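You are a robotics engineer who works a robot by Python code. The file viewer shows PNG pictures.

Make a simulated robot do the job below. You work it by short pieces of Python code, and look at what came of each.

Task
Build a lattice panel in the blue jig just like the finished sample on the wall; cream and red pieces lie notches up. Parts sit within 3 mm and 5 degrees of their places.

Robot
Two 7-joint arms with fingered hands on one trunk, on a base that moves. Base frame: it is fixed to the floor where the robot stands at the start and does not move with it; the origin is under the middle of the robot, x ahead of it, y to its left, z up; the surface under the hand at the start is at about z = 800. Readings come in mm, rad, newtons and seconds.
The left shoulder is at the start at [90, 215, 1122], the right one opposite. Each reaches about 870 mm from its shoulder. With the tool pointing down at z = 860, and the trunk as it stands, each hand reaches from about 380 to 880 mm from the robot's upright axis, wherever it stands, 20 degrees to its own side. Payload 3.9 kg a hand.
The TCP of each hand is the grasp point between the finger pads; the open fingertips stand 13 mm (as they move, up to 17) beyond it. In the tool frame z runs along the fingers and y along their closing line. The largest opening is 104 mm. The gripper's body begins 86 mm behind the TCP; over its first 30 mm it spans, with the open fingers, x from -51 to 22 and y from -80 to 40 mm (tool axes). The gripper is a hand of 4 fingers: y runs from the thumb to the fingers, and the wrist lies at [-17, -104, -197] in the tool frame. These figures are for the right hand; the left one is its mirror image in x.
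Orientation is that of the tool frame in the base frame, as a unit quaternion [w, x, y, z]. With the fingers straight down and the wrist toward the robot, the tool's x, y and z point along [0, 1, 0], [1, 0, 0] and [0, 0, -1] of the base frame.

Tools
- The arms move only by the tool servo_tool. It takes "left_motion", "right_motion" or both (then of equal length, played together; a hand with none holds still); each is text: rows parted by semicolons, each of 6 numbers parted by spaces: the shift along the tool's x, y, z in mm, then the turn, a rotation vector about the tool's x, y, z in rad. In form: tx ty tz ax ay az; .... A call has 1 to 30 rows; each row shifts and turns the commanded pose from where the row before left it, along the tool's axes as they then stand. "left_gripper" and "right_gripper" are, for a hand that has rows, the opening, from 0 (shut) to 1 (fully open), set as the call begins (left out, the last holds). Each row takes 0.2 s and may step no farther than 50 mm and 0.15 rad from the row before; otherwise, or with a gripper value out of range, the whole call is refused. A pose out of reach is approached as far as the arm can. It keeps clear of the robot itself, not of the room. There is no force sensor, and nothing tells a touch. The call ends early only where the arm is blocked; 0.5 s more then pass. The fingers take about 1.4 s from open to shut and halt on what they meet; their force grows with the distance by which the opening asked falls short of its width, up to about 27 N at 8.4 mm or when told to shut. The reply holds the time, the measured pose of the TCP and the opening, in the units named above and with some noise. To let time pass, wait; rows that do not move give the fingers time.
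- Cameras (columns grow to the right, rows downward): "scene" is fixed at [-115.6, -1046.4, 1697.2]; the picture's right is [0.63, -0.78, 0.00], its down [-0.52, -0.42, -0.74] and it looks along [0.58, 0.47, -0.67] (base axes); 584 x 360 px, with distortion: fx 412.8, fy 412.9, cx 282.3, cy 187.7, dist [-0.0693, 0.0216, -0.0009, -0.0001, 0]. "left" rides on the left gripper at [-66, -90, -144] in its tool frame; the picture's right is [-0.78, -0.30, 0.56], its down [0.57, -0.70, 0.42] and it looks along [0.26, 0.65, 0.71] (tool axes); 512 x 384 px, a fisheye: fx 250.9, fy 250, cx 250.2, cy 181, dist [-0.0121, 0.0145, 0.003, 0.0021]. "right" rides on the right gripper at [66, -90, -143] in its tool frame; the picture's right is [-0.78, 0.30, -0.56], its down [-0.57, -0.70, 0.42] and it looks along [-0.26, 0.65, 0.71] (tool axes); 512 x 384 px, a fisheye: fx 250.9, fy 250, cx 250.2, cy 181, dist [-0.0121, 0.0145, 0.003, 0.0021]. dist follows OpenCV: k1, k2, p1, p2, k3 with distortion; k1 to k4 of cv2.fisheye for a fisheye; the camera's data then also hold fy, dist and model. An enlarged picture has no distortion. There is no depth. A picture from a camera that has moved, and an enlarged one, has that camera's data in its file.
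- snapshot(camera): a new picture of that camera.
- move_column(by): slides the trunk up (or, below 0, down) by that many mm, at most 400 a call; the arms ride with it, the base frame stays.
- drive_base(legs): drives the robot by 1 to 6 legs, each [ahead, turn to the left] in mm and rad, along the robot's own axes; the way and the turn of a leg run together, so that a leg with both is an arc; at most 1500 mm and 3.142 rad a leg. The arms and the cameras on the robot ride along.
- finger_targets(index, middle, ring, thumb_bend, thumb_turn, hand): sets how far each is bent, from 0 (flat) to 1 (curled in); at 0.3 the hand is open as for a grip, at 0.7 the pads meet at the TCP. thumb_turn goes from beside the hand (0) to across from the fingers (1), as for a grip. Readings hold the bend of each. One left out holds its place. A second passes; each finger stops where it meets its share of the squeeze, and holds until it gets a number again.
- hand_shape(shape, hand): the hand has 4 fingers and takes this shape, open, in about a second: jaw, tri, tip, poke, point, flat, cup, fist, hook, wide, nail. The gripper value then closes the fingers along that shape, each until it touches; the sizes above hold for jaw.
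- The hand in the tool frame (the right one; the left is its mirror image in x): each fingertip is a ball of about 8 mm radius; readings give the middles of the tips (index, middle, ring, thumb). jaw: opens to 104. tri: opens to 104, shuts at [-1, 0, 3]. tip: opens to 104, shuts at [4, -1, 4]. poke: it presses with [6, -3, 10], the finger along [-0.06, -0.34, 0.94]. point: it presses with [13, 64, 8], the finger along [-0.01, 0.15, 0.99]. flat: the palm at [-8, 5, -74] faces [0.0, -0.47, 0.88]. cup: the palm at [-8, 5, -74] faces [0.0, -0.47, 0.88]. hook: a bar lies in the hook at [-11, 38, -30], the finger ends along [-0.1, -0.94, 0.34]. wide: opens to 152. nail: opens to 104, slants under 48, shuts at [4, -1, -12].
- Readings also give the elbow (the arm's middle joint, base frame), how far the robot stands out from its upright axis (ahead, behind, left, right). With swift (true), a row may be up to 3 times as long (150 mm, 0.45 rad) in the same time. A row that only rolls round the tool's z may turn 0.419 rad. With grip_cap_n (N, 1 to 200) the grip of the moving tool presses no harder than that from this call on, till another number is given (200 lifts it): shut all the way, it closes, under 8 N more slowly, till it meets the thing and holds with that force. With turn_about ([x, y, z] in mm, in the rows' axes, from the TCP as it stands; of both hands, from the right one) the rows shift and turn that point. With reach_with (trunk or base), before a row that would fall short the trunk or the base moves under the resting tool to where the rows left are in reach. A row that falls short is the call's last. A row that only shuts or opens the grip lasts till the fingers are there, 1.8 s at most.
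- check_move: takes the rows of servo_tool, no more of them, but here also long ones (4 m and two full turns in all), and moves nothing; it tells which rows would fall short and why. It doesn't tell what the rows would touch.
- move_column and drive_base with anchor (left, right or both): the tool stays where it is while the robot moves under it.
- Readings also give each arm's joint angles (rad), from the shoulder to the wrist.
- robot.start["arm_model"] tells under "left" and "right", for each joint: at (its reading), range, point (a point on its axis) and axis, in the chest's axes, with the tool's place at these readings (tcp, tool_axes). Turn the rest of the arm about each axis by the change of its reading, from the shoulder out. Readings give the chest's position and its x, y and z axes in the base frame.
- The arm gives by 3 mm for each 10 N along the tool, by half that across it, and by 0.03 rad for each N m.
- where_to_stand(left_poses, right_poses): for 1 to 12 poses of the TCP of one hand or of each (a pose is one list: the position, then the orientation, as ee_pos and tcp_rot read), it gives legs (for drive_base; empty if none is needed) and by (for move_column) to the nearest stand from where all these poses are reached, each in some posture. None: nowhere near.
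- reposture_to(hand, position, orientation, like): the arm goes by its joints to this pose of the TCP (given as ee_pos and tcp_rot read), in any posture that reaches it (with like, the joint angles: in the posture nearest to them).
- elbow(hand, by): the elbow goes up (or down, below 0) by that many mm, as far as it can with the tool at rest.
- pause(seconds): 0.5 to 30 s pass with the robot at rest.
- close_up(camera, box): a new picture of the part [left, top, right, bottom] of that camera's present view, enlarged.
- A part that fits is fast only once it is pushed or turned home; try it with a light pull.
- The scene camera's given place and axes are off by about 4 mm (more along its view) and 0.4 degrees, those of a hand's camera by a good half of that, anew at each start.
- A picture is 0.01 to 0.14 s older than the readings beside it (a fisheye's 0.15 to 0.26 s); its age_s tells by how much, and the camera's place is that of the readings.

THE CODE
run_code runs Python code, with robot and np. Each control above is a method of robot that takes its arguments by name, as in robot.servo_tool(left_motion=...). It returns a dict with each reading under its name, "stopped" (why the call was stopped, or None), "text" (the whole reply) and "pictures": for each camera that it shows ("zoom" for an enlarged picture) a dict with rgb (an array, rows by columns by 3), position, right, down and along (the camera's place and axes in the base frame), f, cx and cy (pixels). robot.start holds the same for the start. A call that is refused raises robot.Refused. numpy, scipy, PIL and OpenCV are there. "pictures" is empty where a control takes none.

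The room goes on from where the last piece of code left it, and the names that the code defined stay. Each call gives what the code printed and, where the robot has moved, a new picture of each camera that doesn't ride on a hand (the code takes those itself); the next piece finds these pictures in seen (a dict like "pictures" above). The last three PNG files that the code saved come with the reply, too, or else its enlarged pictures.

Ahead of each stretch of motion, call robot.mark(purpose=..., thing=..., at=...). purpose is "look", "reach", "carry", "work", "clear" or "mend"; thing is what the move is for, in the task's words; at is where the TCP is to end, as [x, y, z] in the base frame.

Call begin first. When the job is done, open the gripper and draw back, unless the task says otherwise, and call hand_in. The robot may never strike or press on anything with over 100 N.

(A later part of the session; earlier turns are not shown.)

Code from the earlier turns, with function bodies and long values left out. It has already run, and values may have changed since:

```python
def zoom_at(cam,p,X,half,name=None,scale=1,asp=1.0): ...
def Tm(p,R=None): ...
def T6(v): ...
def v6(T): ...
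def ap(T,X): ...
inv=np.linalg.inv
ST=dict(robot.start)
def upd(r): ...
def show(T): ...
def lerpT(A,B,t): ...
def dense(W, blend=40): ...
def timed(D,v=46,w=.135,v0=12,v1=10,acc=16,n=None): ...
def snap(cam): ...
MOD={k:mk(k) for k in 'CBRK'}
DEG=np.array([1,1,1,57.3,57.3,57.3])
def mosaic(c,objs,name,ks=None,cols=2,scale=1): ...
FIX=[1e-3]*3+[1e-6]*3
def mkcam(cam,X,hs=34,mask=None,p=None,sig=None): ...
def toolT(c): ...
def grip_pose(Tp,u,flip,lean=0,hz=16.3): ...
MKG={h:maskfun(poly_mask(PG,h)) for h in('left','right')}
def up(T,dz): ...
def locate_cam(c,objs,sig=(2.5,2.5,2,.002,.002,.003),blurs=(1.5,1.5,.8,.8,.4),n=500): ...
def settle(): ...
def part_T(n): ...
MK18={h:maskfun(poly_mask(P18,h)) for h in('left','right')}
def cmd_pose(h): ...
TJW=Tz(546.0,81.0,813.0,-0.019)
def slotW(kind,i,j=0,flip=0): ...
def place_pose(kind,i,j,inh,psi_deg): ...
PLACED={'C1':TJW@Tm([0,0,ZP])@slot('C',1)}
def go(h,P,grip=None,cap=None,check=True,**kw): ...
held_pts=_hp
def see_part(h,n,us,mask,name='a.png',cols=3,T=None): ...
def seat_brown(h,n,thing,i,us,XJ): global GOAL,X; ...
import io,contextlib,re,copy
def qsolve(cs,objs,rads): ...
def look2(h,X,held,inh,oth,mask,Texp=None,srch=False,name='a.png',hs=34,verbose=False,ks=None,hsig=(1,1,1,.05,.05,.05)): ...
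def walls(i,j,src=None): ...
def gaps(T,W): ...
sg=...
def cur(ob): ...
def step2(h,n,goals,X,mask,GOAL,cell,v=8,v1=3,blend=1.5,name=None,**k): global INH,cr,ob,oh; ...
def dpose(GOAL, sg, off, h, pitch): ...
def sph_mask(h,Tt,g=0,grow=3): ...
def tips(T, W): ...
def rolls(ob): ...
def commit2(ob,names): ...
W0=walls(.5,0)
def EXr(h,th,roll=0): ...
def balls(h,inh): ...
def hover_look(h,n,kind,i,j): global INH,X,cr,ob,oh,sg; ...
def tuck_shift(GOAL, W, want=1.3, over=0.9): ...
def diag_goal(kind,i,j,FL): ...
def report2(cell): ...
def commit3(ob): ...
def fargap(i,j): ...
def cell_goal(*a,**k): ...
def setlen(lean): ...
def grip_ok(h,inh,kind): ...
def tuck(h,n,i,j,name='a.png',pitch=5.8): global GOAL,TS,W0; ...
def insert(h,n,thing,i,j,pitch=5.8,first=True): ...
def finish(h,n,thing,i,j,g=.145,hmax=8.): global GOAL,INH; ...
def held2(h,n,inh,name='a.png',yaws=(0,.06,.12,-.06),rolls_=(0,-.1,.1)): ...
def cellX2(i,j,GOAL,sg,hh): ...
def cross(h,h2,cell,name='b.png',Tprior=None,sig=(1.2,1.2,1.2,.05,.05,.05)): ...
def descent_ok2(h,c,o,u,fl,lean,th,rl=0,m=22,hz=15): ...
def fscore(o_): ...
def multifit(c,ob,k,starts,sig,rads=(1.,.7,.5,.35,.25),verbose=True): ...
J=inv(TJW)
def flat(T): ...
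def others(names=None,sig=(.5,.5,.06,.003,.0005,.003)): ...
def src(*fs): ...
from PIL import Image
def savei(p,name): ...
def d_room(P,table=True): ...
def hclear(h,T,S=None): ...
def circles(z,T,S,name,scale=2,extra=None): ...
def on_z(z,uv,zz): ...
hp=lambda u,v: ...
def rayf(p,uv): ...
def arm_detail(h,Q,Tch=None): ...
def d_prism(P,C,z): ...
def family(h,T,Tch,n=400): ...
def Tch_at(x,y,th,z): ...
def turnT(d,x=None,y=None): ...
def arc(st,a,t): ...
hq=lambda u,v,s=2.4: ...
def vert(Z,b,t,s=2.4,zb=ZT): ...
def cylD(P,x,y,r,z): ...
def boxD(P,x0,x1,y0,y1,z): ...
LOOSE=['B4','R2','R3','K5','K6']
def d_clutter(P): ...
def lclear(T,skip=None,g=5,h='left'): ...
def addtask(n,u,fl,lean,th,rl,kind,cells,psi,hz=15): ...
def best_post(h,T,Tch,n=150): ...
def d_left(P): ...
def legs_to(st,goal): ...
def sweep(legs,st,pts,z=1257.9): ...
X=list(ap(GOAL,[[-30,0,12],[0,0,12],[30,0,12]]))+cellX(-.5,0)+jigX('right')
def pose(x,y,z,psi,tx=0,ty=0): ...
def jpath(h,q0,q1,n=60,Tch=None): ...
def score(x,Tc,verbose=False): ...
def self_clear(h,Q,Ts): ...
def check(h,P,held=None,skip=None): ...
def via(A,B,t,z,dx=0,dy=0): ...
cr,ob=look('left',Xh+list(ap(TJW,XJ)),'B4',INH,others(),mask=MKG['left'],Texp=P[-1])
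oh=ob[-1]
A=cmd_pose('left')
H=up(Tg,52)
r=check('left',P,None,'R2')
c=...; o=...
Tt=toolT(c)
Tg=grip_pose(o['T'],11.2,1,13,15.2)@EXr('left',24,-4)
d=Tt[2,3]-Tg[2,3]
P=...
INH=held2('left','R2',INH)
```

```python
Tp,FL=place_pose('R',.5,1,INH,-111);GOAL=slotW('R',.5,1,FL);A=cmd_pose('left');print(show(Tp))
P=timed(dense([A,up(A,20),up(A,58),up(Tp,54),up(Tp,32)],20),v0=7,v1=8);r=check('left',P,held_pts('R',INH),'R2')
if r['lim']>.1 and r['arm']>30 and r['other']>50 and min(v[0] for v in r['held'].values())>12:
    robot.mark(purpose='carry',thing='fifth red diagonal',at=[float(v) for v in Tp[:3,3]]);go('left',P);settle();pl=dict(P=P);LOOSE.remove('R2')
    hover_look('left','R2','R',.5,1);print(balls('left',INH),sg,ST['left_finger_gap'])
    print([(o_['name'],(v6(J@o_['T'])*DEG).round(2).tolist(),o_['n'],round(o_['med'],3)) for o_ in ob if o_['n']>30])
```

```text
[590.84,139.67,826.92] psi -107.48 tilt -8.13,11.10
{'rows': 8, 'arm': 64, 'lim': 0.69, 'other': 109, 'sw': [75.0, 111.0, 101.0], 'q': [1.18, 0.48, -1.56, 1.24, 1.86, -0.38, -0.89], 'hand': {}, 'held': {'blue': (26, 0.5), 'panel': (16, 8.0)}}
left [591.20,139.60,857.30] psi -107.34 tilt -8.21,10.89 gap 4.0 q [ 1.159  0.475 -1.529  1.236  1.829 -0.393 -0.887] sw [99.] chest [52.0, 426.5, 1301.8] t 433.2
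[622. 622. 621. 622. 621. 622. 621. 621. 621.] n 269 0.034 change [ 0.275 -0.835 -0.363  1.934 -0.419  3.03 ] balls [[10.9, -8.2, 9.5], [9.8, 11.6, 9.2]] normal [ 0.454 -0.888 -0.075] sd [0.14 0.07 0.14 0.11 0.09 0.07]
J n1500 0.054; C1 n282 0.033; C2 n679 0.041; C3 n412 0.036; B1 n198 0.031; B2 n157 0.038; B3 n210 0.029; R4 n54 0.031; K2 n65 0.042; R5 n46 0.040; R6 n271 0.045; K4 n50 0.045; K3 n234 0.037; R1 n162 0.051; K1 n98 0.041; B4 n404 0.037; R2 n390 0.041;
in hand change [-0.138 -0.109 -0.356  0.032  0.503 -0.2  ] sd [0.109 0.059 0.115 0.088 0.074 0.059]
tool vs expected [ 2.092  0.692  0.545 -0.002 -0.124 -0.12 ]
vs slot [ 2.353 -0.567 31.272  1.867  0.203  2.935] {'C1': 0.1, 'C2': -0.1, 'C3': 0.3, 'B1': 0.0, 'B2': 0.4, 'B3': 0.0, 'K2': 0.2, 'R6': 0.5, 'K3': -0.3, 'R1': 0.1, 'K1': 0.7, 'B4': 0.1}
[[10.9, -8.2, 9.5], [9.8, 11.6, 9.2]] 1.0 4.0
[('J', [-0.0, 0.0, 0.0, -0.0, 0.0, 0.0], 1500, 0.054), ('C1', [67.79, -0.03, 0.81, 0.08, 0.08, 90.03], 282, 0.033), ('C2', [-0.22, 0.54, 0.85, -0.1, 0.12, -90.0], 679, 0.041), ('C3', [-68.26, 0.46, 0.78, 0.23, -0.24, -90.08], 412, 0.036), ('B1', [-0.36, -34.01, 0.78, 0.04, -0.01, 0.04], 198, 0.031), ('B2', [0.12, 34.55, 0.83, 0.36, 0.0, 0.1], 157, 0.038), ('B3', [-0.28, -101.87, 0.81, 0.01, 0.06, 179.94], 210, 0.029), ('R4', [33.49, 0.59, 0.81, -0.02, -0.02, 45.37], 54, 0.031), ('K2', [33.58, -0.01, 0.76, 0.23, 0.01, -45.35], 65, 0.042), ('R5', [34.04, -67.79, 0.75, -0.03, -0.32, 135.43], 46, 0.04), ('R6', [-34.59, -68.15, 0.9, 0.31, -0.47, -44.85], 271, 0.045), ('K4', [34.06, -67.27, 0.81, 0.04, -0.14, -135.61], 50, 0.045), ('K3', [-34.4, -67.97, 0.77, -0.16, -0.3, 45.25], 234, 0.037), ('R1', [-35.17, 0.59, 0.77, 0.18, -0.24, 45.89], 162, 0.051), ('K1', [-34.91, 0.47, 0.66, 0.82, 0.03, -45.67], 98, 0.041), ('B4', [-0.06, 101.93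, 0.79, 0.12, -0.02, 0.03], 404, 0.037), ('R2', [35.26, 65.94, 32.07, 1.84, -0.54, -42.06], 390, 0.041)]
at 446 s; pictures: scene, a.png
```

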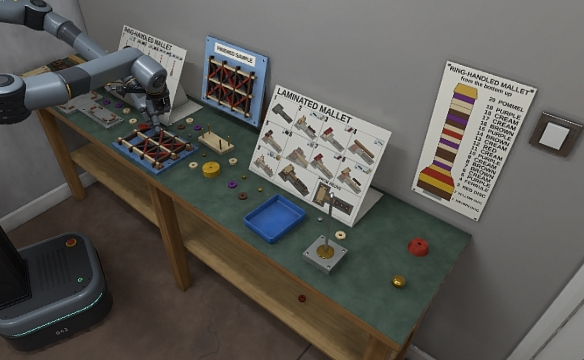

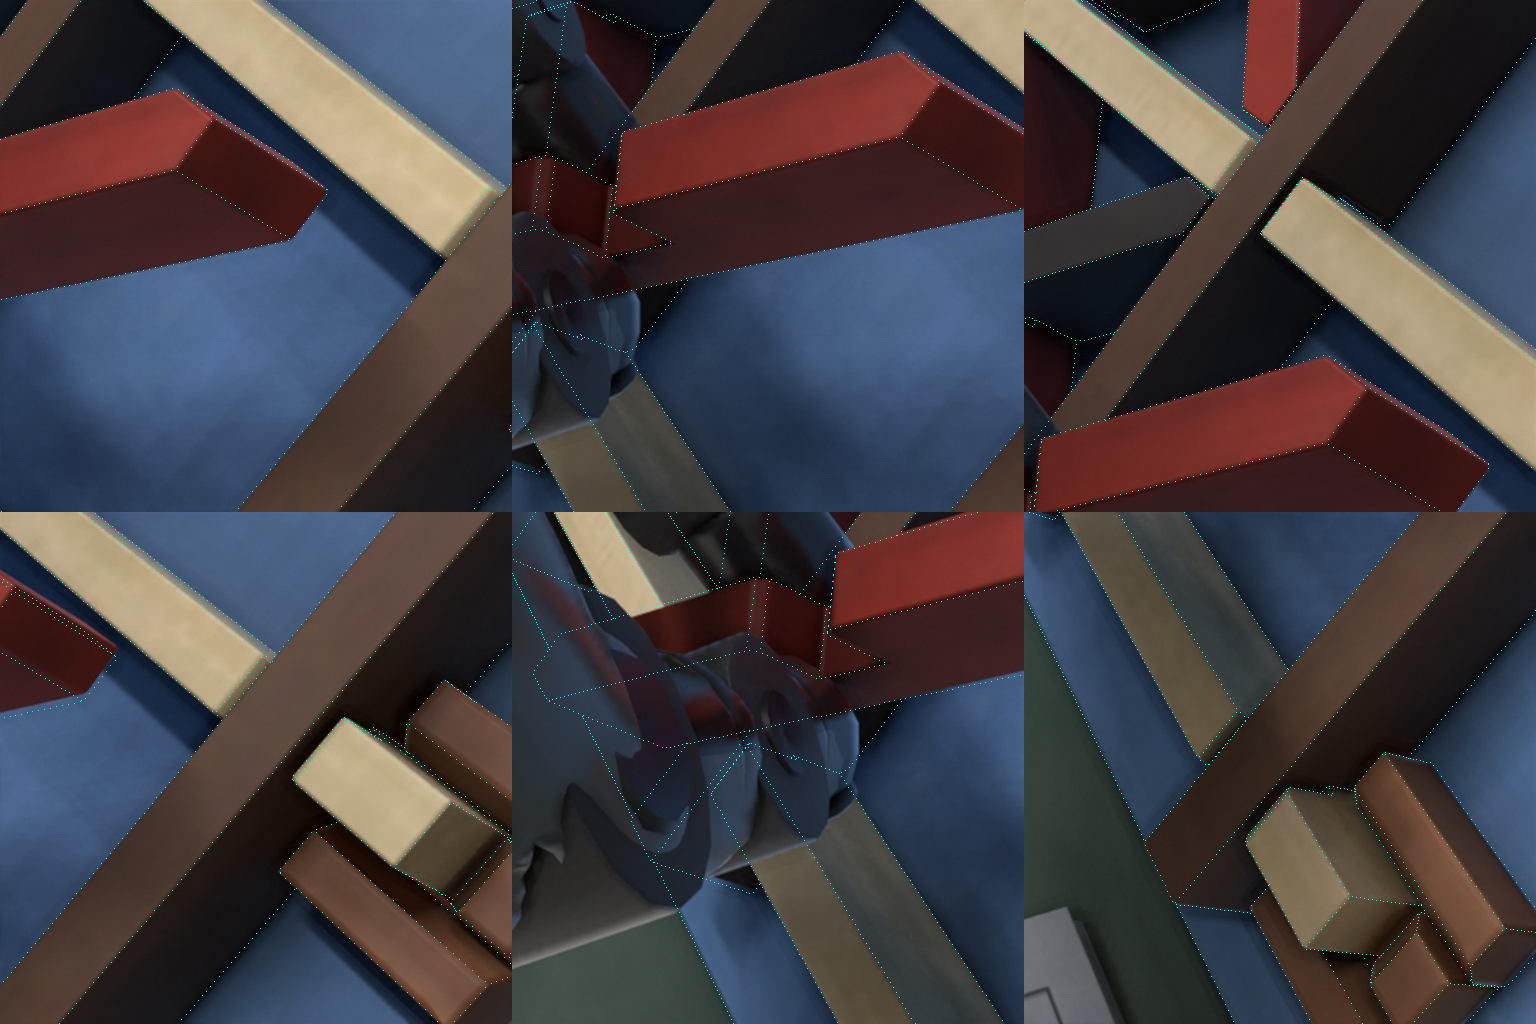

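```python
commit3(ob)
okk=insert('left','R2','fifth red diagonal',.5,1);print(okk);print(rolls(ob))
```

```text
C1 [67.81 -0.03] 90.03; C2 [-0.2   0.54] -90.0; C3 [-68.31   0.46] -90.07; B1 [ -0.36 -34.02] 0.04; B2 [ 0.12 34.49] 0.1; B3 [  -0.28 -101.86] 179.92; R4 [33.39  0.63] 45.15; K2 [33.54 -0.08] -45.44; R5 [ 33.75 -68.18] 134.75; R6 [-34.68 -68.17] -44.84; K4 [ 33.83 -67.78] -135.56; K3 [-34.45 -67.97] 45.25; R1 [-35.19   0.56] 45.89; K1 [-34.69   0.3 ] -45.18; B4 [ -0.06 101.91] 0.03; 
[0.6  0.6  0.27 0.28] [({'C2': -0.2, 'B4': -0.85}, 13.9), ({'C1': 1.44, 'B2': 1.45}, 21.9)]
left [587.90,143.30,846.20] psi -111.47 tilt -12.13,15.79 gap 3.7 q [ 1.044  0.497 -1.424  1.253  1.854 -0.374 -1.119] sw [92.] chest [51.9, 426.2, 1301.8] t 449.7
J n1360 0.050; C1 n228 0.050; C2 n738 0.036; C3 n441 0.041; B1 n230 0.042; B2 n164 0.038; B3 n215 0.035; R4 n56 0.053; K2 n50 0.042; R5 n31 0.029; R6 n265 0.049; K4 n28 0.065; K3 n237 0.042; R1 n183 0.041; K1 n154 0.051; B4 n348 0.046; R2 n354 0.067;
in hand change [-1.371  0.867  1.439 -1.293  3.022  0.003] sd [0.147 0.066 0.13  0.11  0.111 0.073]
tool vs expected [-0.133 -0.445 -0.193  0.2    0.092  0.373]
[574. 575. 573. 576. 579.] n 184 0.042 vs prior [-0.619  0.066  0.895 -1.176  2.007  2.572] tips [[-6.7, 7.1, 4.0], [1.3, -10.9, 2.6]]
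J n1358 0.050; C1 n228 0.057; C2 n726 0.036; C3 n441 0.032; B1 n230 0.033; B2 n162 0.051; B3 n215 0.041; R4 n57 0.051; K2 n44 0.033; R5 n31 0.026; R6 n260 0.044; K4 n27 0.099; K3 n237 0.048; R1 n182 0.033; K1 n156 0.041; B4 n348 0.045; R2 n322 0.085;
in hand change [ 0.349 -0.114 -0.334  0.222  1.033 -0.539] sd [0.211 0.101 0.183 0.115 0.113 0.104]
part vs goal [-1.928  0.695 18.702 -0.751 -2.797  1.689] gaps {'C1': 0.66, 'C2': -1.1, 'B2': 2.94, 'B4': -0.91}
[({'C2': -1.12, 'B4': -0.84}, 16.7), ({'C1': 0.64, 'B2': 2.9}, 20.5)]  []
far gaps [0.66 2.94]
STOP after tuck
False
{'C1': 0.1, 'C2': -0.1, 'C3': 0.3, 'B1': -0.1, 'B2': 0.3, 'B3': 0.1, 'R6': 0.3, 'K3': -0.2, 'R1': -0.3, 'K1': 0.6, 'B4': 0.2}
at 470 s; pictures: scene, a.png
```

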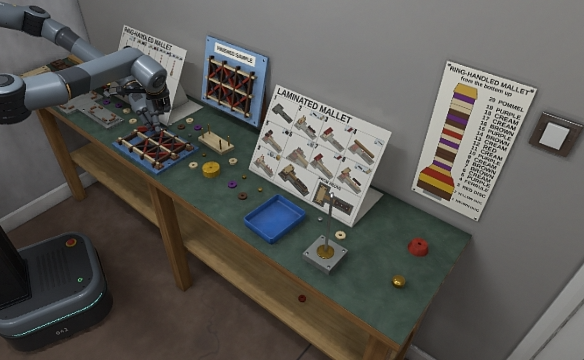

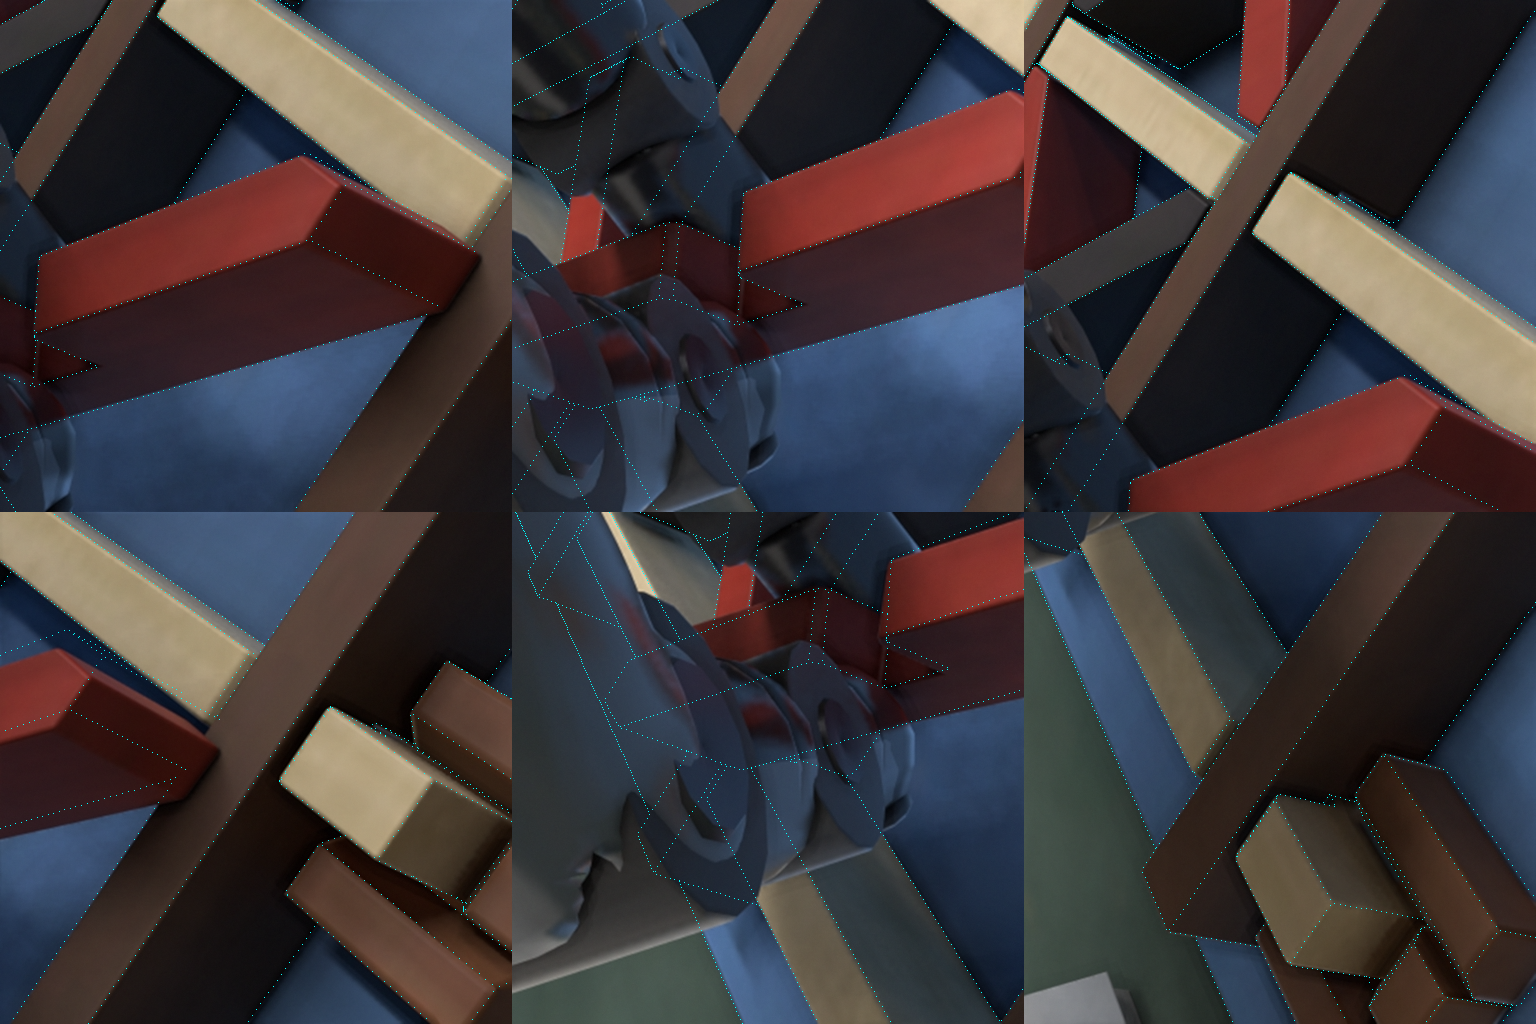

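```python
p=snap('left');ims=[]
for k in range(6):
    z=zoom_at('left',p,ap(oh['T'],[-25,0,5]),34);ims.append(np.asarray(z['rgb']).astype(np.uint8));print(z['rgb'].shape,np.round(z['position'],1),z.get('age_s'))
Image.fromarray(np.vstack([np.hstack(ims[:3]),np.hstack(ims[3:])])).save('a.png')
r_=robot.snapshot(camera='left');print(r_['clock'] if 'clock' in r_ else r_['text'][:200])
```

```text
(512, 512, 3) [533.9 286.8 944.9] 0.218
(512, 512, 3) [533.9 286.8 944.9] 0.229
(512, 512, 3) [533.9 286.8 944.9] 0.237
(512, 512, 3) [533.9 286.8 944.9] 0.225
(512, 512, 3) [533.9 286.8 944.9] 0.226
(512, 512, 3) [533.9 286.8 944.9] 0.221
taken
at 477 s; pictures: a.png
```

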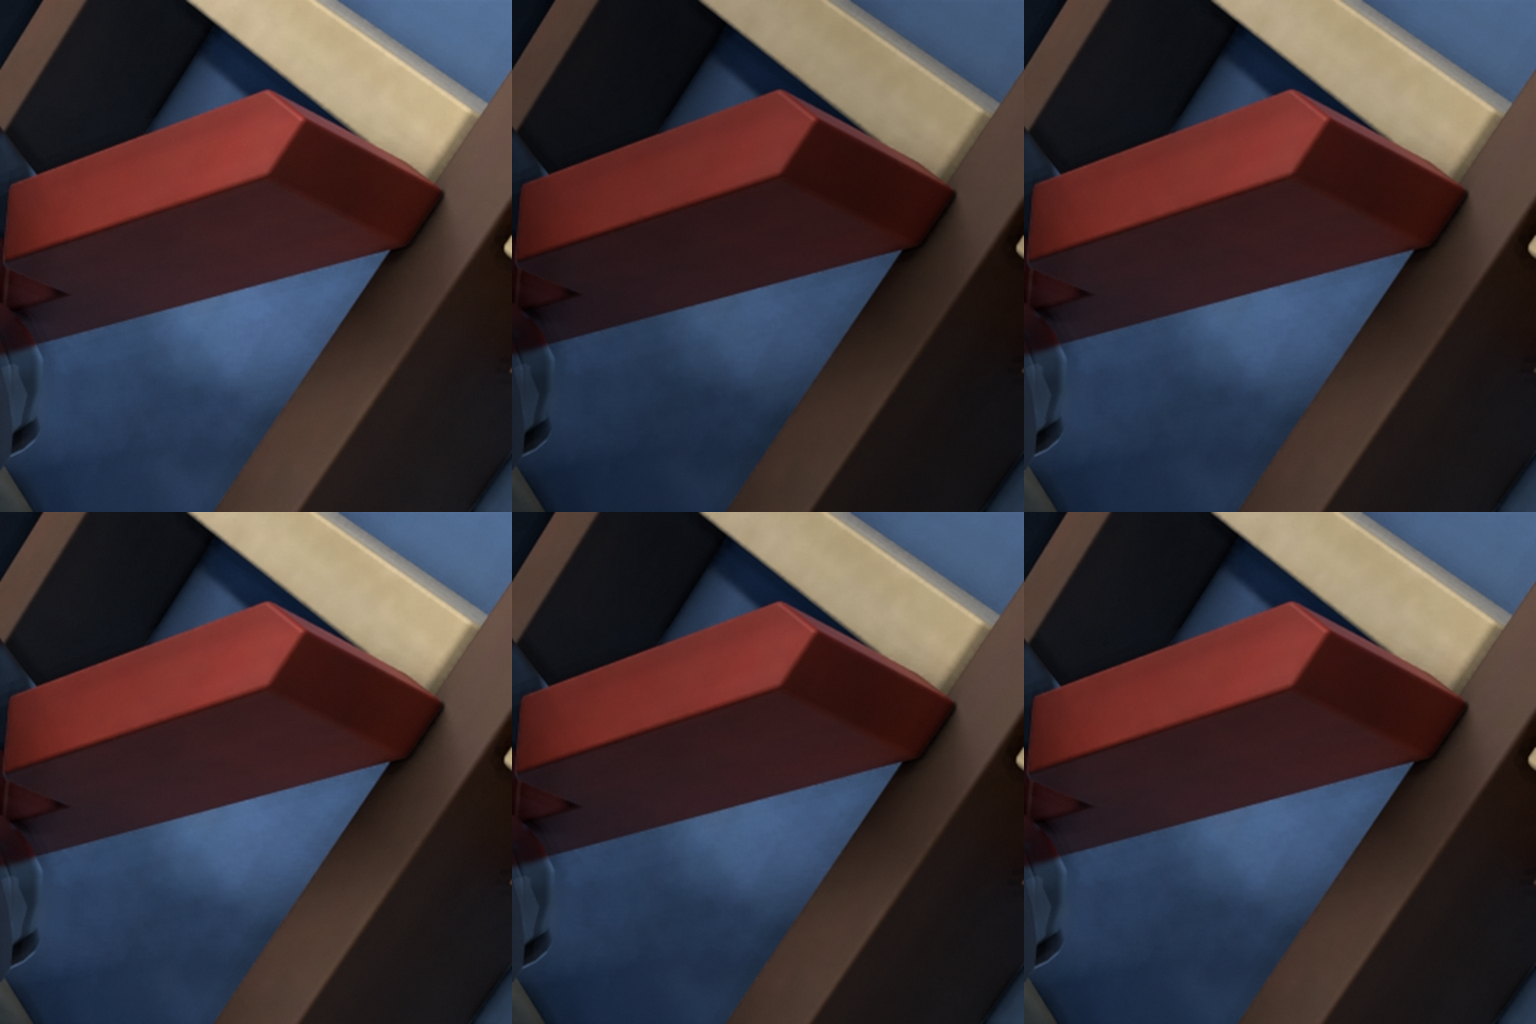

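```python
I=inv(toolT(cr))@oh['T'];I=held2('left','R2',I,name=None,yaws=(0,.03,-.03),rolls_=(0,-.04,.04));cr,ob=look2('left',X,'R2',I,others(),MKG['left']);oh=ob[-1];INH=inv(toolT(cr))@oh['T']
print(v6(inv(GOAL)@oh['T'])*DEG,tips(oh['T'],walls(.5,1,cur(ob))),balls('left',INH),INH[:3,1].round(3),rolls(ob))
T2,cl=cross('left','right',(.5,1));print(v6(inv(GOAL)@T2)*DEG,tips(T2,walls(.5,1,cur(ob))))
```

```text
[564. 556. 561. 560. 560. 560. 560. 560. 558.] n 244 0.039 change [-0.544  0.188  0.833  0.696 -0.799 -0.342] balls [[11.1, -8.5, 9.0], [10.6, 11.2, 8.7]] normal [ 0.431 -0.899 -0.077] sd [0.2  0.09 0.17 0.15 0.16 0.1 ]
J n1359 0.046; C1 n227 0.067; C2 n727 0.034; C3 n441 0.030; B1 n231 0.032; B2 n162 0.046; B3 n215 0.041; R4 n57 0.051; K2 n52 0.035; R5 n31 0.029; R6 n260 0.044; K4 n29 0.091; K3 n237 0.044; R1 n182 0.034; K1 n156 0.041; B4 n350 0.042; R2 n416 0.039;
in hand change [-0.187 -0.15  -0.062 -0.135  1.802 -1.218] sd [0.118 0.059 0.109 0.086 0.071 0.057]
[-2.689  0.68  19.401 -0.157 -1.785  0.145] [({'C2': -0.86, 'B4': -2.16}, 18.1), ({'C1': 1.96, 'B2': 2.82}, 20.6)] [[11.2, -8.2, 9.4], [10.3, 11.6, 9.1]] [ 0.449 -0.891 -0.069] {'C1': 0.1, 'C2': -0.1, 'C3': 0.3, 'B1': -0.1, 'B2': 0.3, 'B3': 0.1, 'R6': 0.3, 'K3': -0.2, 'R1': -0.3, 'K1': 0.5, 'B4': 0.2}
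two views [('418', '0.041'), ('413', '0.081')] shift [ 0.089  0.003  0.001  0.003 -0.139  0.075] [535, 527, 533]
[-2.6    0.683 19.405 -0.155 -1.924  0.22 ] [({'C2': -0.83, 'B4': -2.06}, 18.0), ({'C1': 1.86, 'B2': 2.79}, 20.7)]
at 494 s; pictures: a.png, b.png
```

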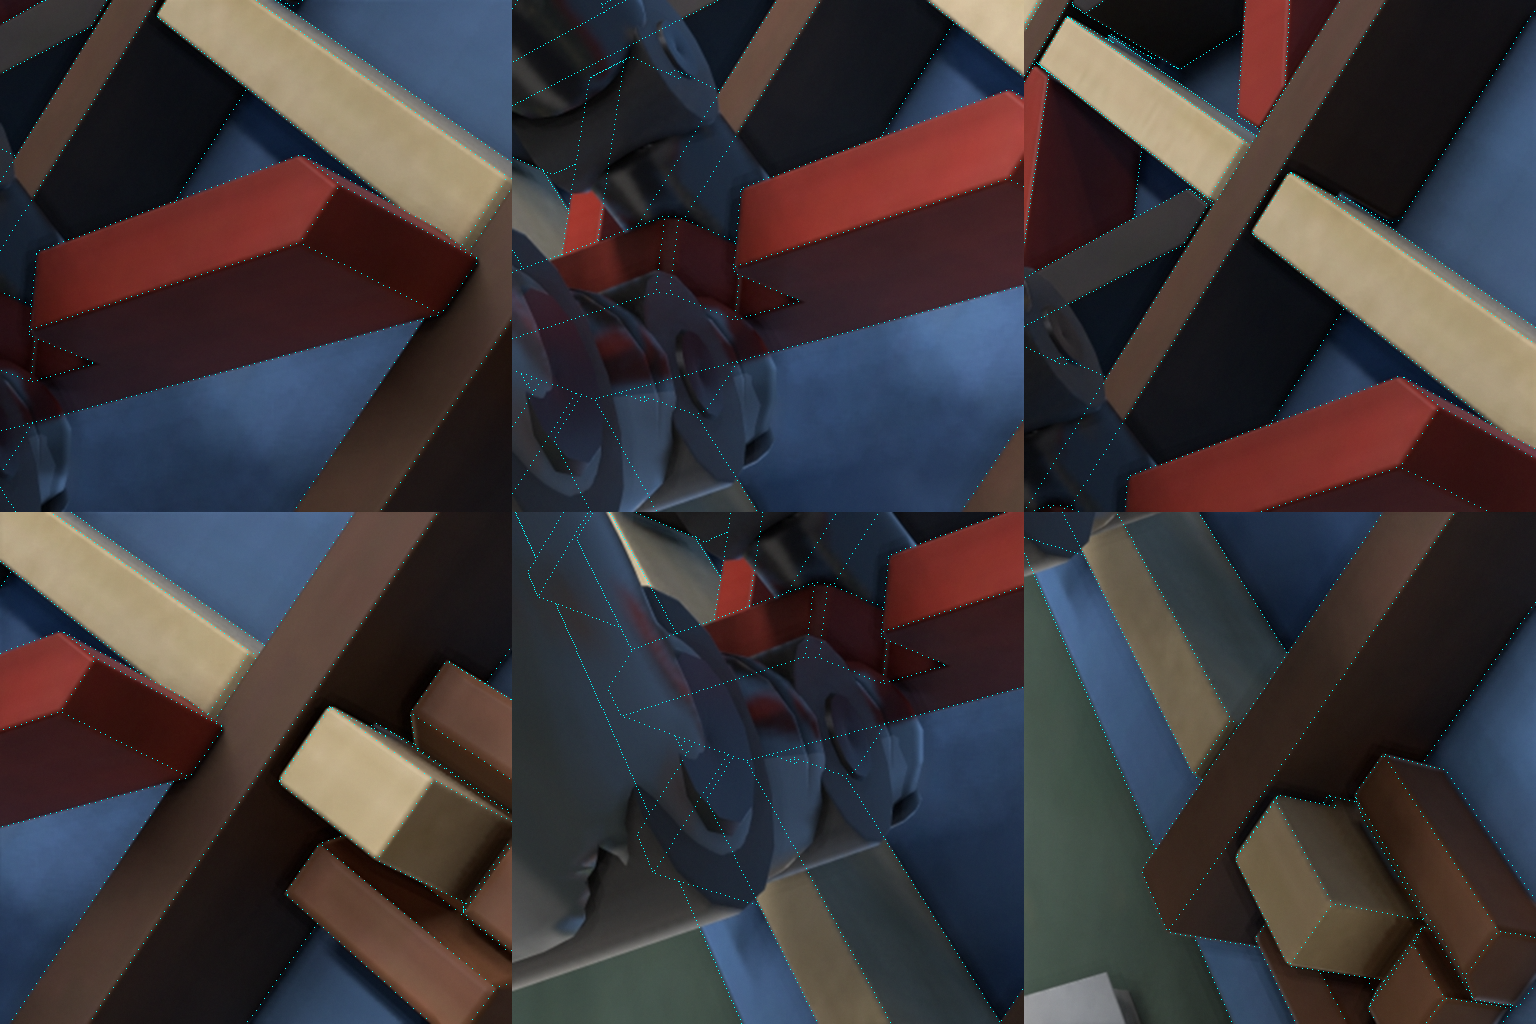

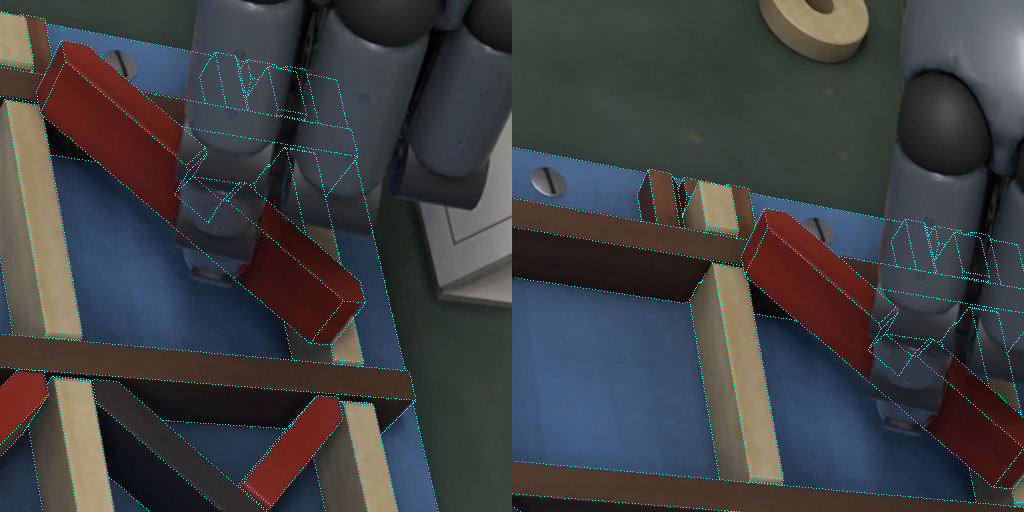

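```python
robot.mark(purpose='mend',thing='fifth red diagonal',at=[float(v) for v in (up(GOAL,4)@inv(INH))[:3,3]])
ax=GOAL[:3,0]*sg;lat=GOAL[:3,1]
g=step2('left','R2',[Tm(ax*.8+[0,0,3.5])@oh['T'],Tm(ax*5.2-lat*.6+[0,0,4.5])@oh['T']],X,MKG['left'],GOAL,(.5,1),v=3,v1=2,blend=1,name='a.png');report2((.5,1));INH=inv(toolT(cr))@oh['T'];print(INH[:3,1].round(3),balls('left',INH))
```

```text
left [592.70,138.60,851.30] psi -111.47 tilt -12.13,15.79 gap 3.5 q [ 1.051  0.483 -1.41   1.234  1.857 -0.391 -1.122] sw [91.] chest [51.9, 426.0, 1301.7] t 495.4
J n1362 0.053; C1 n252 0.043; C2 n733 0.041; C3 n423 0.032; B1 n225 0.034; B2 n186 0.046; B3 n216 0.052; R4 n50 0.063; K2 n69 0.028; R5 n39 0.022; R6 n257 0.053; K4 n38 0.061; K3 n236 0.037; R1 n179 0.033; K1 n148 0.039; B4 n365 0.049; R2 n345 0.044;
in hand change [-1.066  0.748  0.712  0.738 -1.336 -0.82 ] sd [0.129 0.067 0.115 0.119 0.106 0.061]
tool vs expected [ 0.279  0.588  0.257  0.006  0.043 -0.011]
[648. 649. 650. 647. 257.] n 221 0.038 vs prior [ 0.533 -0.37  -1.296  0.227 -2.594  1.644] tips [[-6.7, 7.1, 4.0], [1.3, -10.9, 2.6]]
J n1362 0.050; C1 n252 0.048; C2 n734 0.038; C3 n423 0.034; B1 n224 0.033; B2 n193 0.045; B3 n215 0.046; R4 n50 0.055; K2 n73 0.031; R5 n39 0.025; R6 n258 0.049; K4 n38 0.061; K3 n236 0.039; R1 n179 0.034; K1 n148 0.039; B4 n365 0.048; R2 n413 0.038;
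in hand change [ 0.147  0.35   0.176  0.946  0.001 -0.779] sd [0.112 0.06  0.11  0.094 0.073 0.061]
part vs goal [ 3.788 -0.356 22.745  1.042 -4.38   1.071] gaps {'C1': -2.26, 'C2': 2.59, 'B2': -2.17, 'B4': 3.56}
[({'C2': 2.59, 'B4': 3.72}, 19.6), ({'C1': -2.26, 'B2': -2.14}, 25.6)]  []
[ 0.44  -0.893 -0.093] [[10.9, -8.1, 10.2], [10.3, 11.6, 9.5]]
at 516 s; pictures: scene, a.png
```

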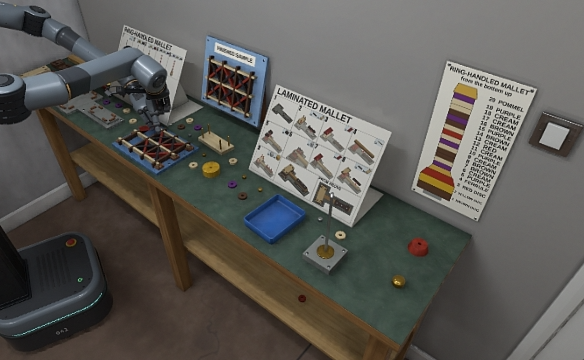

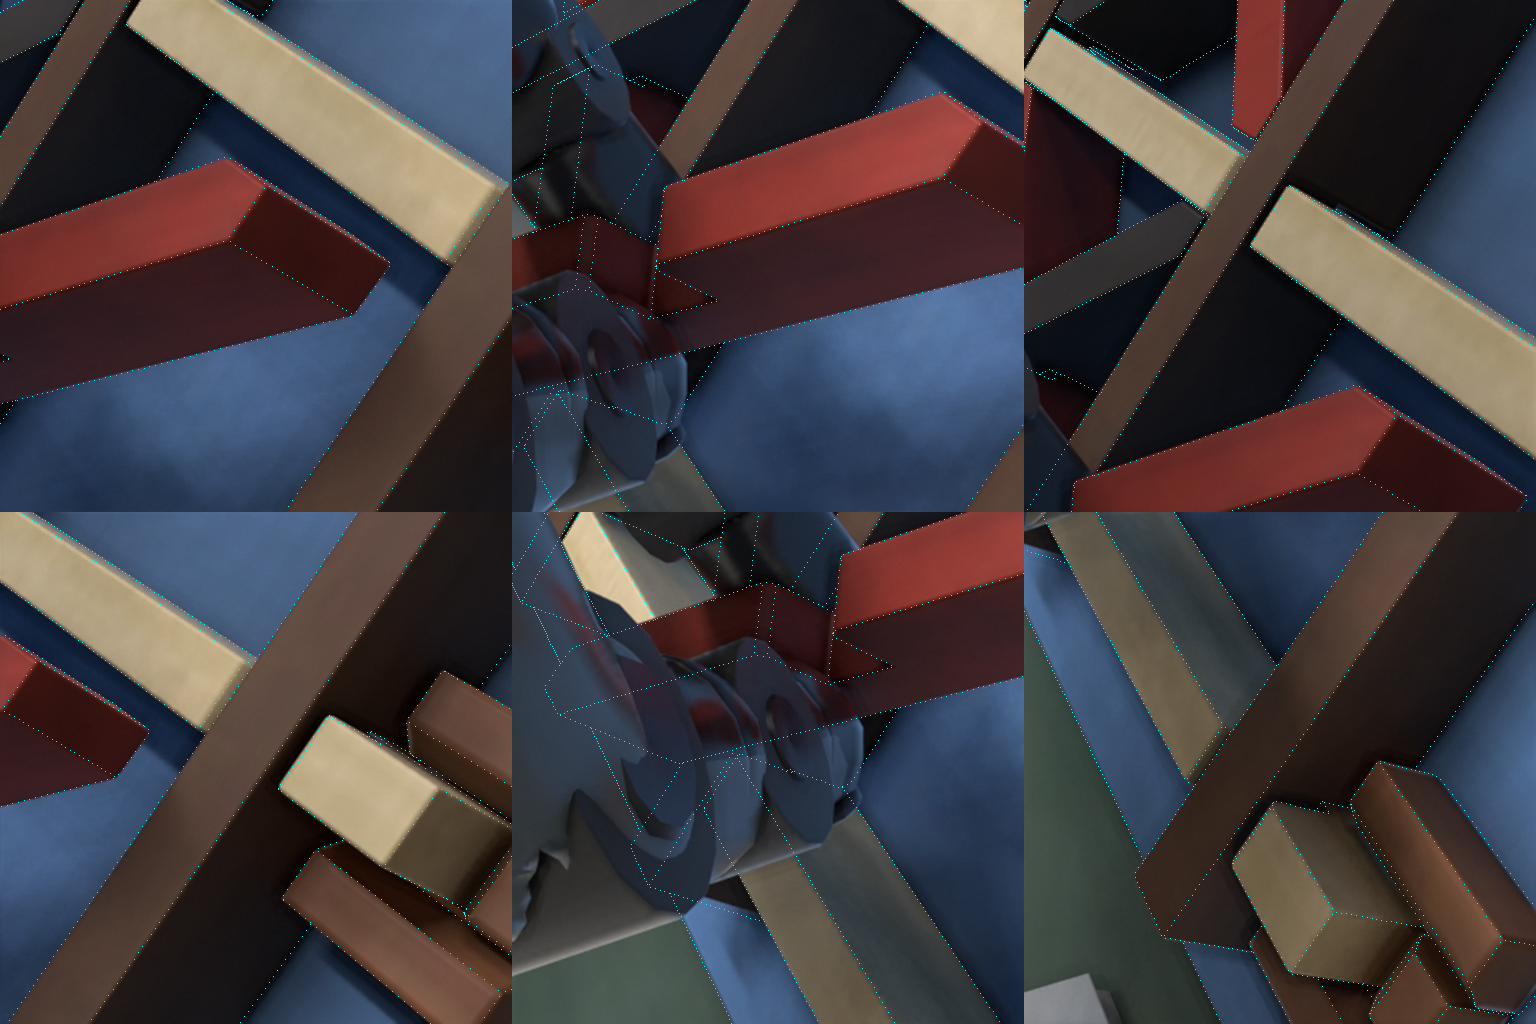

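```python
def tuck(h,n,i,j,name='a.png',pitch=5.8,off=3.4):
    global GOAL,TS,W0
    commit2(ob,[w[0] for w in walls(i,j)]+[k for k in PLACED if k[0]=='R' and np.linalg.norm(PLACED[k][:2,3]-GOAL[:2,3])<6])
    W0=walls(i,j);GOAL=diag_goal(n[0],i,j,FL);G=cell_goal(n[0],i,j,FL);TS=tuck_shift(G,W0)@G;hc=13.9+41.7*np.sin(np.radians(pitch))
    Ps=[dpose(GOAL,sg,off+.2,hc+4.8,pitch),dpose(GOAL,sg,off,hc+.4,pitch),dpose(TS,sg,0,hc,pitch)]
    if ap(inv(GOAL),oh['T'][:3,3])[2]<hc+6.5:Ps=Ps[1:]
    print(gaps(G,W0).round(2),tips(Ps[-1],W0))
    g=step2(h,n,Ps,X,MKG[h],GOAL,(i,j),v=4,v1=1.5,blend=.6,name=name);report2((i,j));print('far gaps',fargap(i,j).round(2))
robot.mark(purpose='carry',thing='fifth red diagonal',at=[float(v) for v in (up(GOAL,4)@inv(INH))[:3,3]])
okk=insert('left','R2','fifth red diagonal',.5,1,pitch=5.2);print(okk);print(rolls(ob))
```

```text
[0.6  0.6  0.18 0.19] [({'C2': -0.21, 'B4': -0.99}, 13.9), ({'C1': 1.41, 'B2': 1.39}, 21.1)]
left [587.80,144.00,846.50] psi -112.33 tilt -13.62,16.08 gap 3.3 q [ 1.     0.492 -1.353  1.236  1.888 -0.415 -1.213] sw [88.] chest [52.0, 425.9, 1301.8] t 517.8
J n1339 0.046; C1 n242 0.047; C2 n708 0.060; C3 n439 0.029; B1 n218 0.028; B2 n192 0.046; B3 n218 0.037; R4 n92 0.051; K2 n63 0.033; R5 n29 0.035; R6 n264 0.038; K4 n45 0.075; K3 n227 0.043; R1 n197 0.029; K1 n175 0.042; B4 n335 0.094; R2 n397 0.047;
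in hand change [ 0.372  0.001 -0.008 -0.603 -0.061  0.457] sd [0.179 0.09  0.161 0.115 0.096 0.088]
tool vs expected [-0.45  -0.525 -0.46  -0.246 -0.211 -0.371]
part vs goal [-1.664  0.429 17.926 -1.031 -5.146  0.68 ] gaps {'C1': 1.01, 'C2': 0.05, 'B2': 2.12, 'B4': -0.09}
[({'C2': -0.69, 'B4': -1.1}, 14.2), ({'C1': 1.22, 'B2': 2.1}, 21.2)]  []
far gaps [1.01 2.12]
left [588.60,141.70,838.40] psi -112.49 tilt -10.48,11.58 gap 3.6 q [ 1.033  0.419 -1.347  1.115  1.908 -0.531 -1.201] sw [89.] chest [52.0, 425.5, 1301.9] t 529.4
J n1308 0.048; C1 n226 0.053; C2 n528 0.046; C3 n413 0.032; B1 n184 0.041; B2 n194 0.048; B3 n191 0.032; R4 n66 0.067; K2 n42 0.043; R5 n19 0.036; R6 n243 0.038; K4 n33 0.072; K3 n233 0.044; R1 n184 0.039; K1 n152 0.066; B4 n362 0.040; R2 n351 0.062;
in hand change [-1.174 -0.103  0.781 -0.123  3.455 -0.548] sd [0.205 0.102 0.166 0.114 0.087 0.096]
tool vs expected [-0.913 -0.043 -0.905  0.188 -0.065  0.33 ]
[533. 534. 465. 533. 477.] n 185 0.036 vs prior [-0.808  0.298  1.22   0.017  0.26   1.659] tips [[-6.7, 7.1, 4.0], [0.0, -10.7, 1.2]]
J n1310 0.052; C1 n226 0.056; C2 n521 0.035; C3 n410 0.032; B1 n187 0.047; B2 n193 0.052; B3 n191 0.036; R4 n69 0.056; K2 n44 0.028; R5 n19 0.030; R6 n249 0.041; K4 n34 0.066; K3 n229 0.049; R1 n183 0.069; K1 n156 0.079; B4 n364 0.031; R2 n294 0.049;
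in hand change [-0.105  0.041  0.094 -0.019 -0.005 -0.038] sd [0.23  0.117 0.205 0.132 0.142 0.119]
part vs goal [-1.997  0.173 12.323  0.226  0.363  1.326] gaps {'C1': 1.06, 'C2': -0.31, 'B2': 2.24, 'B4': 0.36}
[({'C2': -1.36, 'B4': -0.78}, 12.5), ({'C1': 1.21, 'B2': 2.26}, 12.1)]  []
finger room [(3, 1.9, [-0.3, 0.4, 2.7, 5.8]), (5, 2.9, [0.7, 2.3, 4.7, 6.3]), (7, 3.9, [2.0, 4.3, 6.5, 7.1]), (9, 5.0, [3.4, 6.2, 6.5, 8.0])]
STOP after lower
False
{'C1': 0.1, 'C2': 0.4, 'C3': 0.3, 'B1': -0.1, 'B2': 0.3, 'B3': 0.1, 'R4': 0.0, 'R6': 0.3, 'K3': -0.3, 'R1': -0.1, 'K1': 0.0, 'B4': 0.2}
at 550 s; pictures: scene, a.png
```

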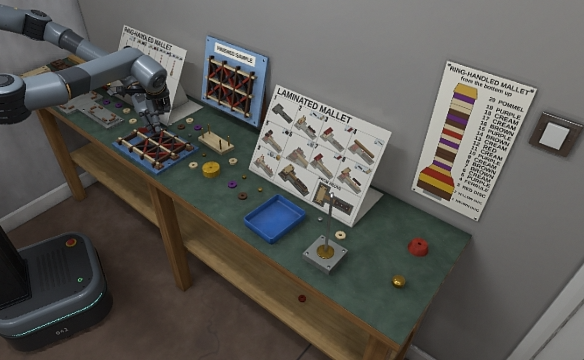

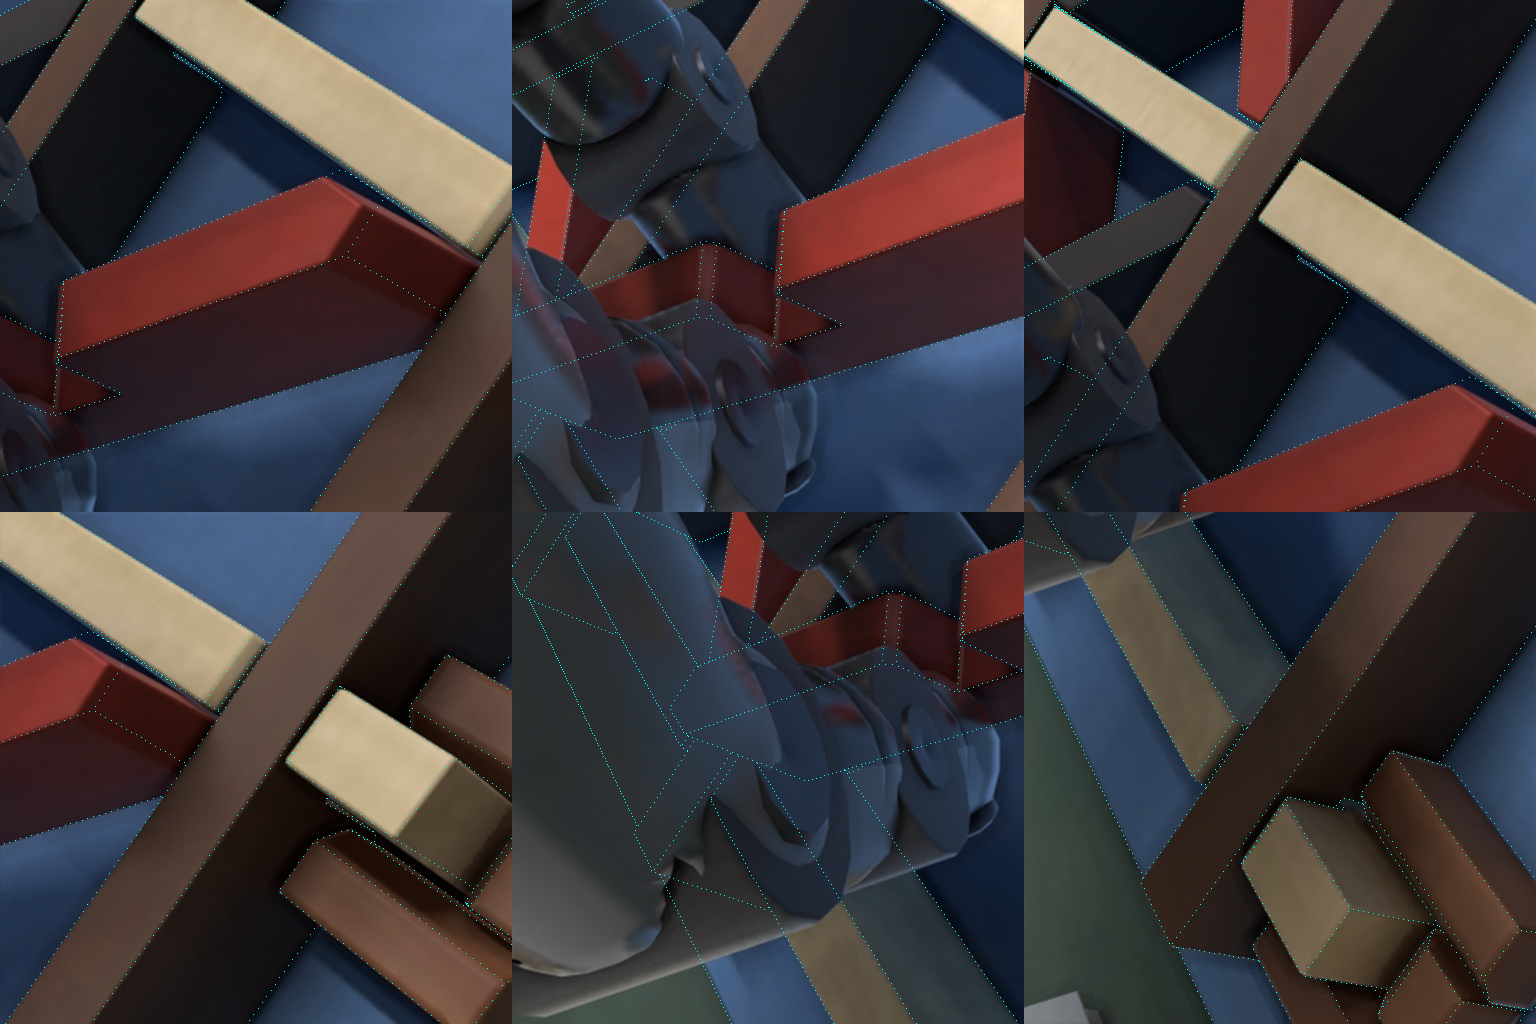

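```python
T2,cl=cross('left','right',(.5,1));d=v6(inv(GOAL)@T2);print(d*DEG,tips(T2,walls(.5,1,cur(ob))))
if d[2]<13 and abs(d[4])<.03 and np.abs(d[:2]).max()<2:
    oh['T']=T2;okk=finish('left','R2','fifth red diagonal',.5,1,g=.14,hmax=7.5);print(okk);print(rolls(ob))
```

```text
two views [('291', '0.065'), ('331', '0.183')] shift [-0.319  0.139  0.301 -0.387  0.569 -0.284] [216, 228, 208]
[-2.317  0.304 12.626 -0.168  0.928  1.044] [({'C2': -0.3, 'B4': -0.08}, 13.2), ({'C1': 1.27, 'B2': 2.39}, 11.9)]
at 554 s; pictures: b.png
```

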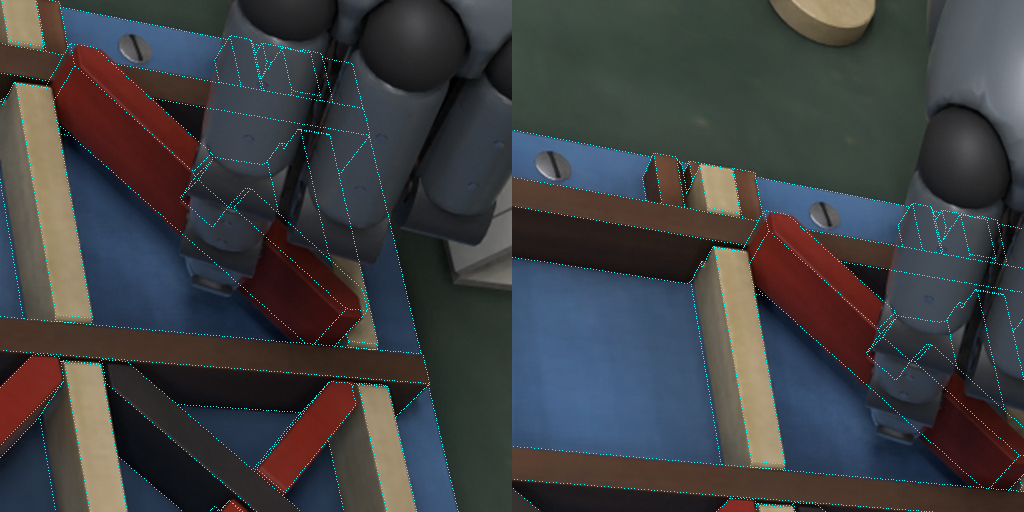

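```python
def fit2(h,h2,cell,T0=None,ks=(-2.5,-1.2,0,1.2,2.5),pitches=(0,-1.5,1.5),fresh=True,name=True,g=0):
    global cr,ob,oh,INH
    i,j=cell;T0=oh['T'] if T0 is None else T0;n=oh['name']
    if fresh:cr,ob_=look2(h,X,n,inv(toolT(cr))@T0,others(),MKG[h],name=None);T0=ob_[-1]['T'];ob=ob_
    cl=mkcam(h2,[ap(T0,[22*sg,0,9]),ap(T0,[-28*sg,0,9])]+[ap(TJW,x) for x in([68*i-50,68*j-30,10],[68*i,68*j-68,10])],hs=32);cl['mask']=sph_mask(h,toolT(cr),g=g,grow=2)
    cl['sig']=[3,3,3,.003,.003,.003];ol=[ob[0]]+[dict(name=k['name'],m=k['m'],T=k['T'].copy(),sig=FIX) for k in ob[1:-1]];locate_cam(cl,ol,sig=(2,2,2,.0015,.0015,.002));qsolve([cl],ol+[dict(ob[-1],sig=FIX,T0=T0,T=T0.copy())],(.9,.7,.5,.4,.3))
    R=[];d=T0[:3,3]-cr['T'][:3,3];d/=np.linalg.norm(d)
    for k_ in ks:
        for pt in pitches:
            oj=[dict(k,sig=FIX,T0=k['T']) for k in ob[:-1]]+[dict(name=n,m=MOD[n[0]],T=Tm(d*k_)@T0@Tm([0,0,12])@T6([0,0,0,0,np.radians(pt),0])@Tm([0,0,-12]),sig=[3,3,3,.1,.1,.1])]
            t=qsolve([dict(cr,sig=FIX,T0=cr['T']),dict(cl,sig=FIX,T0=cl['T'])],oj,(1.1,.8,.6,.45,.35,.3));m=re.findall(r'n(\d+) med ([\d.]+)',[l for l in t.split('\n') if l.startswith(n)][0])
            R.append((sum(int(a)/(1+(float(b)/.08)**2) for a,b in m),oj,m))
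    R.sort(key=lambda r:-r[0]);print([(round(r[0]),r[2],(v6(inv(GOAL)@r[1][-1]['T'])*DEG).round(1).tolist()) for r in R[:3]]);oj=R[0][1]
    if name:mosaic(cr,oj,'a.png',cols=3,ks=range(3));mosaic(cl,oj,'b.png',cols=2,ks=range(2))
    oh=dict(oj[-1],med=float(R[0][2][0][1]),n=int(R[0][2][0][0]));ob[-1]=oh;INH=inv(toolT(cr))@oh['T'];print(tips(oh['T'],walls(i,j,cur(ob))),balls(h,INH));return v6(inv(GOAL)@oh['T'])
d=fit2('left','right',(.5,1))
```

```text
J n1304 0.047; C1 n226 0.053; C2 n519 0.037; C3 n413 0.029; B1 n183 0.040; B2 n192 0.050; B3 n190 0.026; R4 n53 0.073; K2 n38 0.035; R5 n19 0.038; R6 n248 0.037; K4 n33 0.040; K3 n232 0.039; R1 n184 0.038; K1 n152 0.061; B4 n364 0.031; R2 n295 0.059;
in hand change [-0.095  0.19   0.148 -0.08  -0.122  0.052] sd [0.23  0.117 0.205 0.134 0.143 0.12 ]
[(439, [('350', '0.042'), ('298', '0.072')], [-1.8, -0.1, 12.0, -0.1, 2.5, -0.2]), (329, [('346', '0.071'), ('307', '0.090')], [-2.0, -0.0, 12.0, -0.0, 2.6, -0.1]), (308, [('351', '0.080'), ('303', '0.091')], [-2.1, 0.0, 11.9, -0.1, 2.8, -0.0])]
[({'C2': 0.41, 'B4': 0.02}, 13.6), ({'C1': 1.63, 'B2': 1.08}, 10.1)] [[10.8, -8.5, 9.5], [8.9, 10.6, 10.2]]
at 567 s; pictures: a.png, b.png
```

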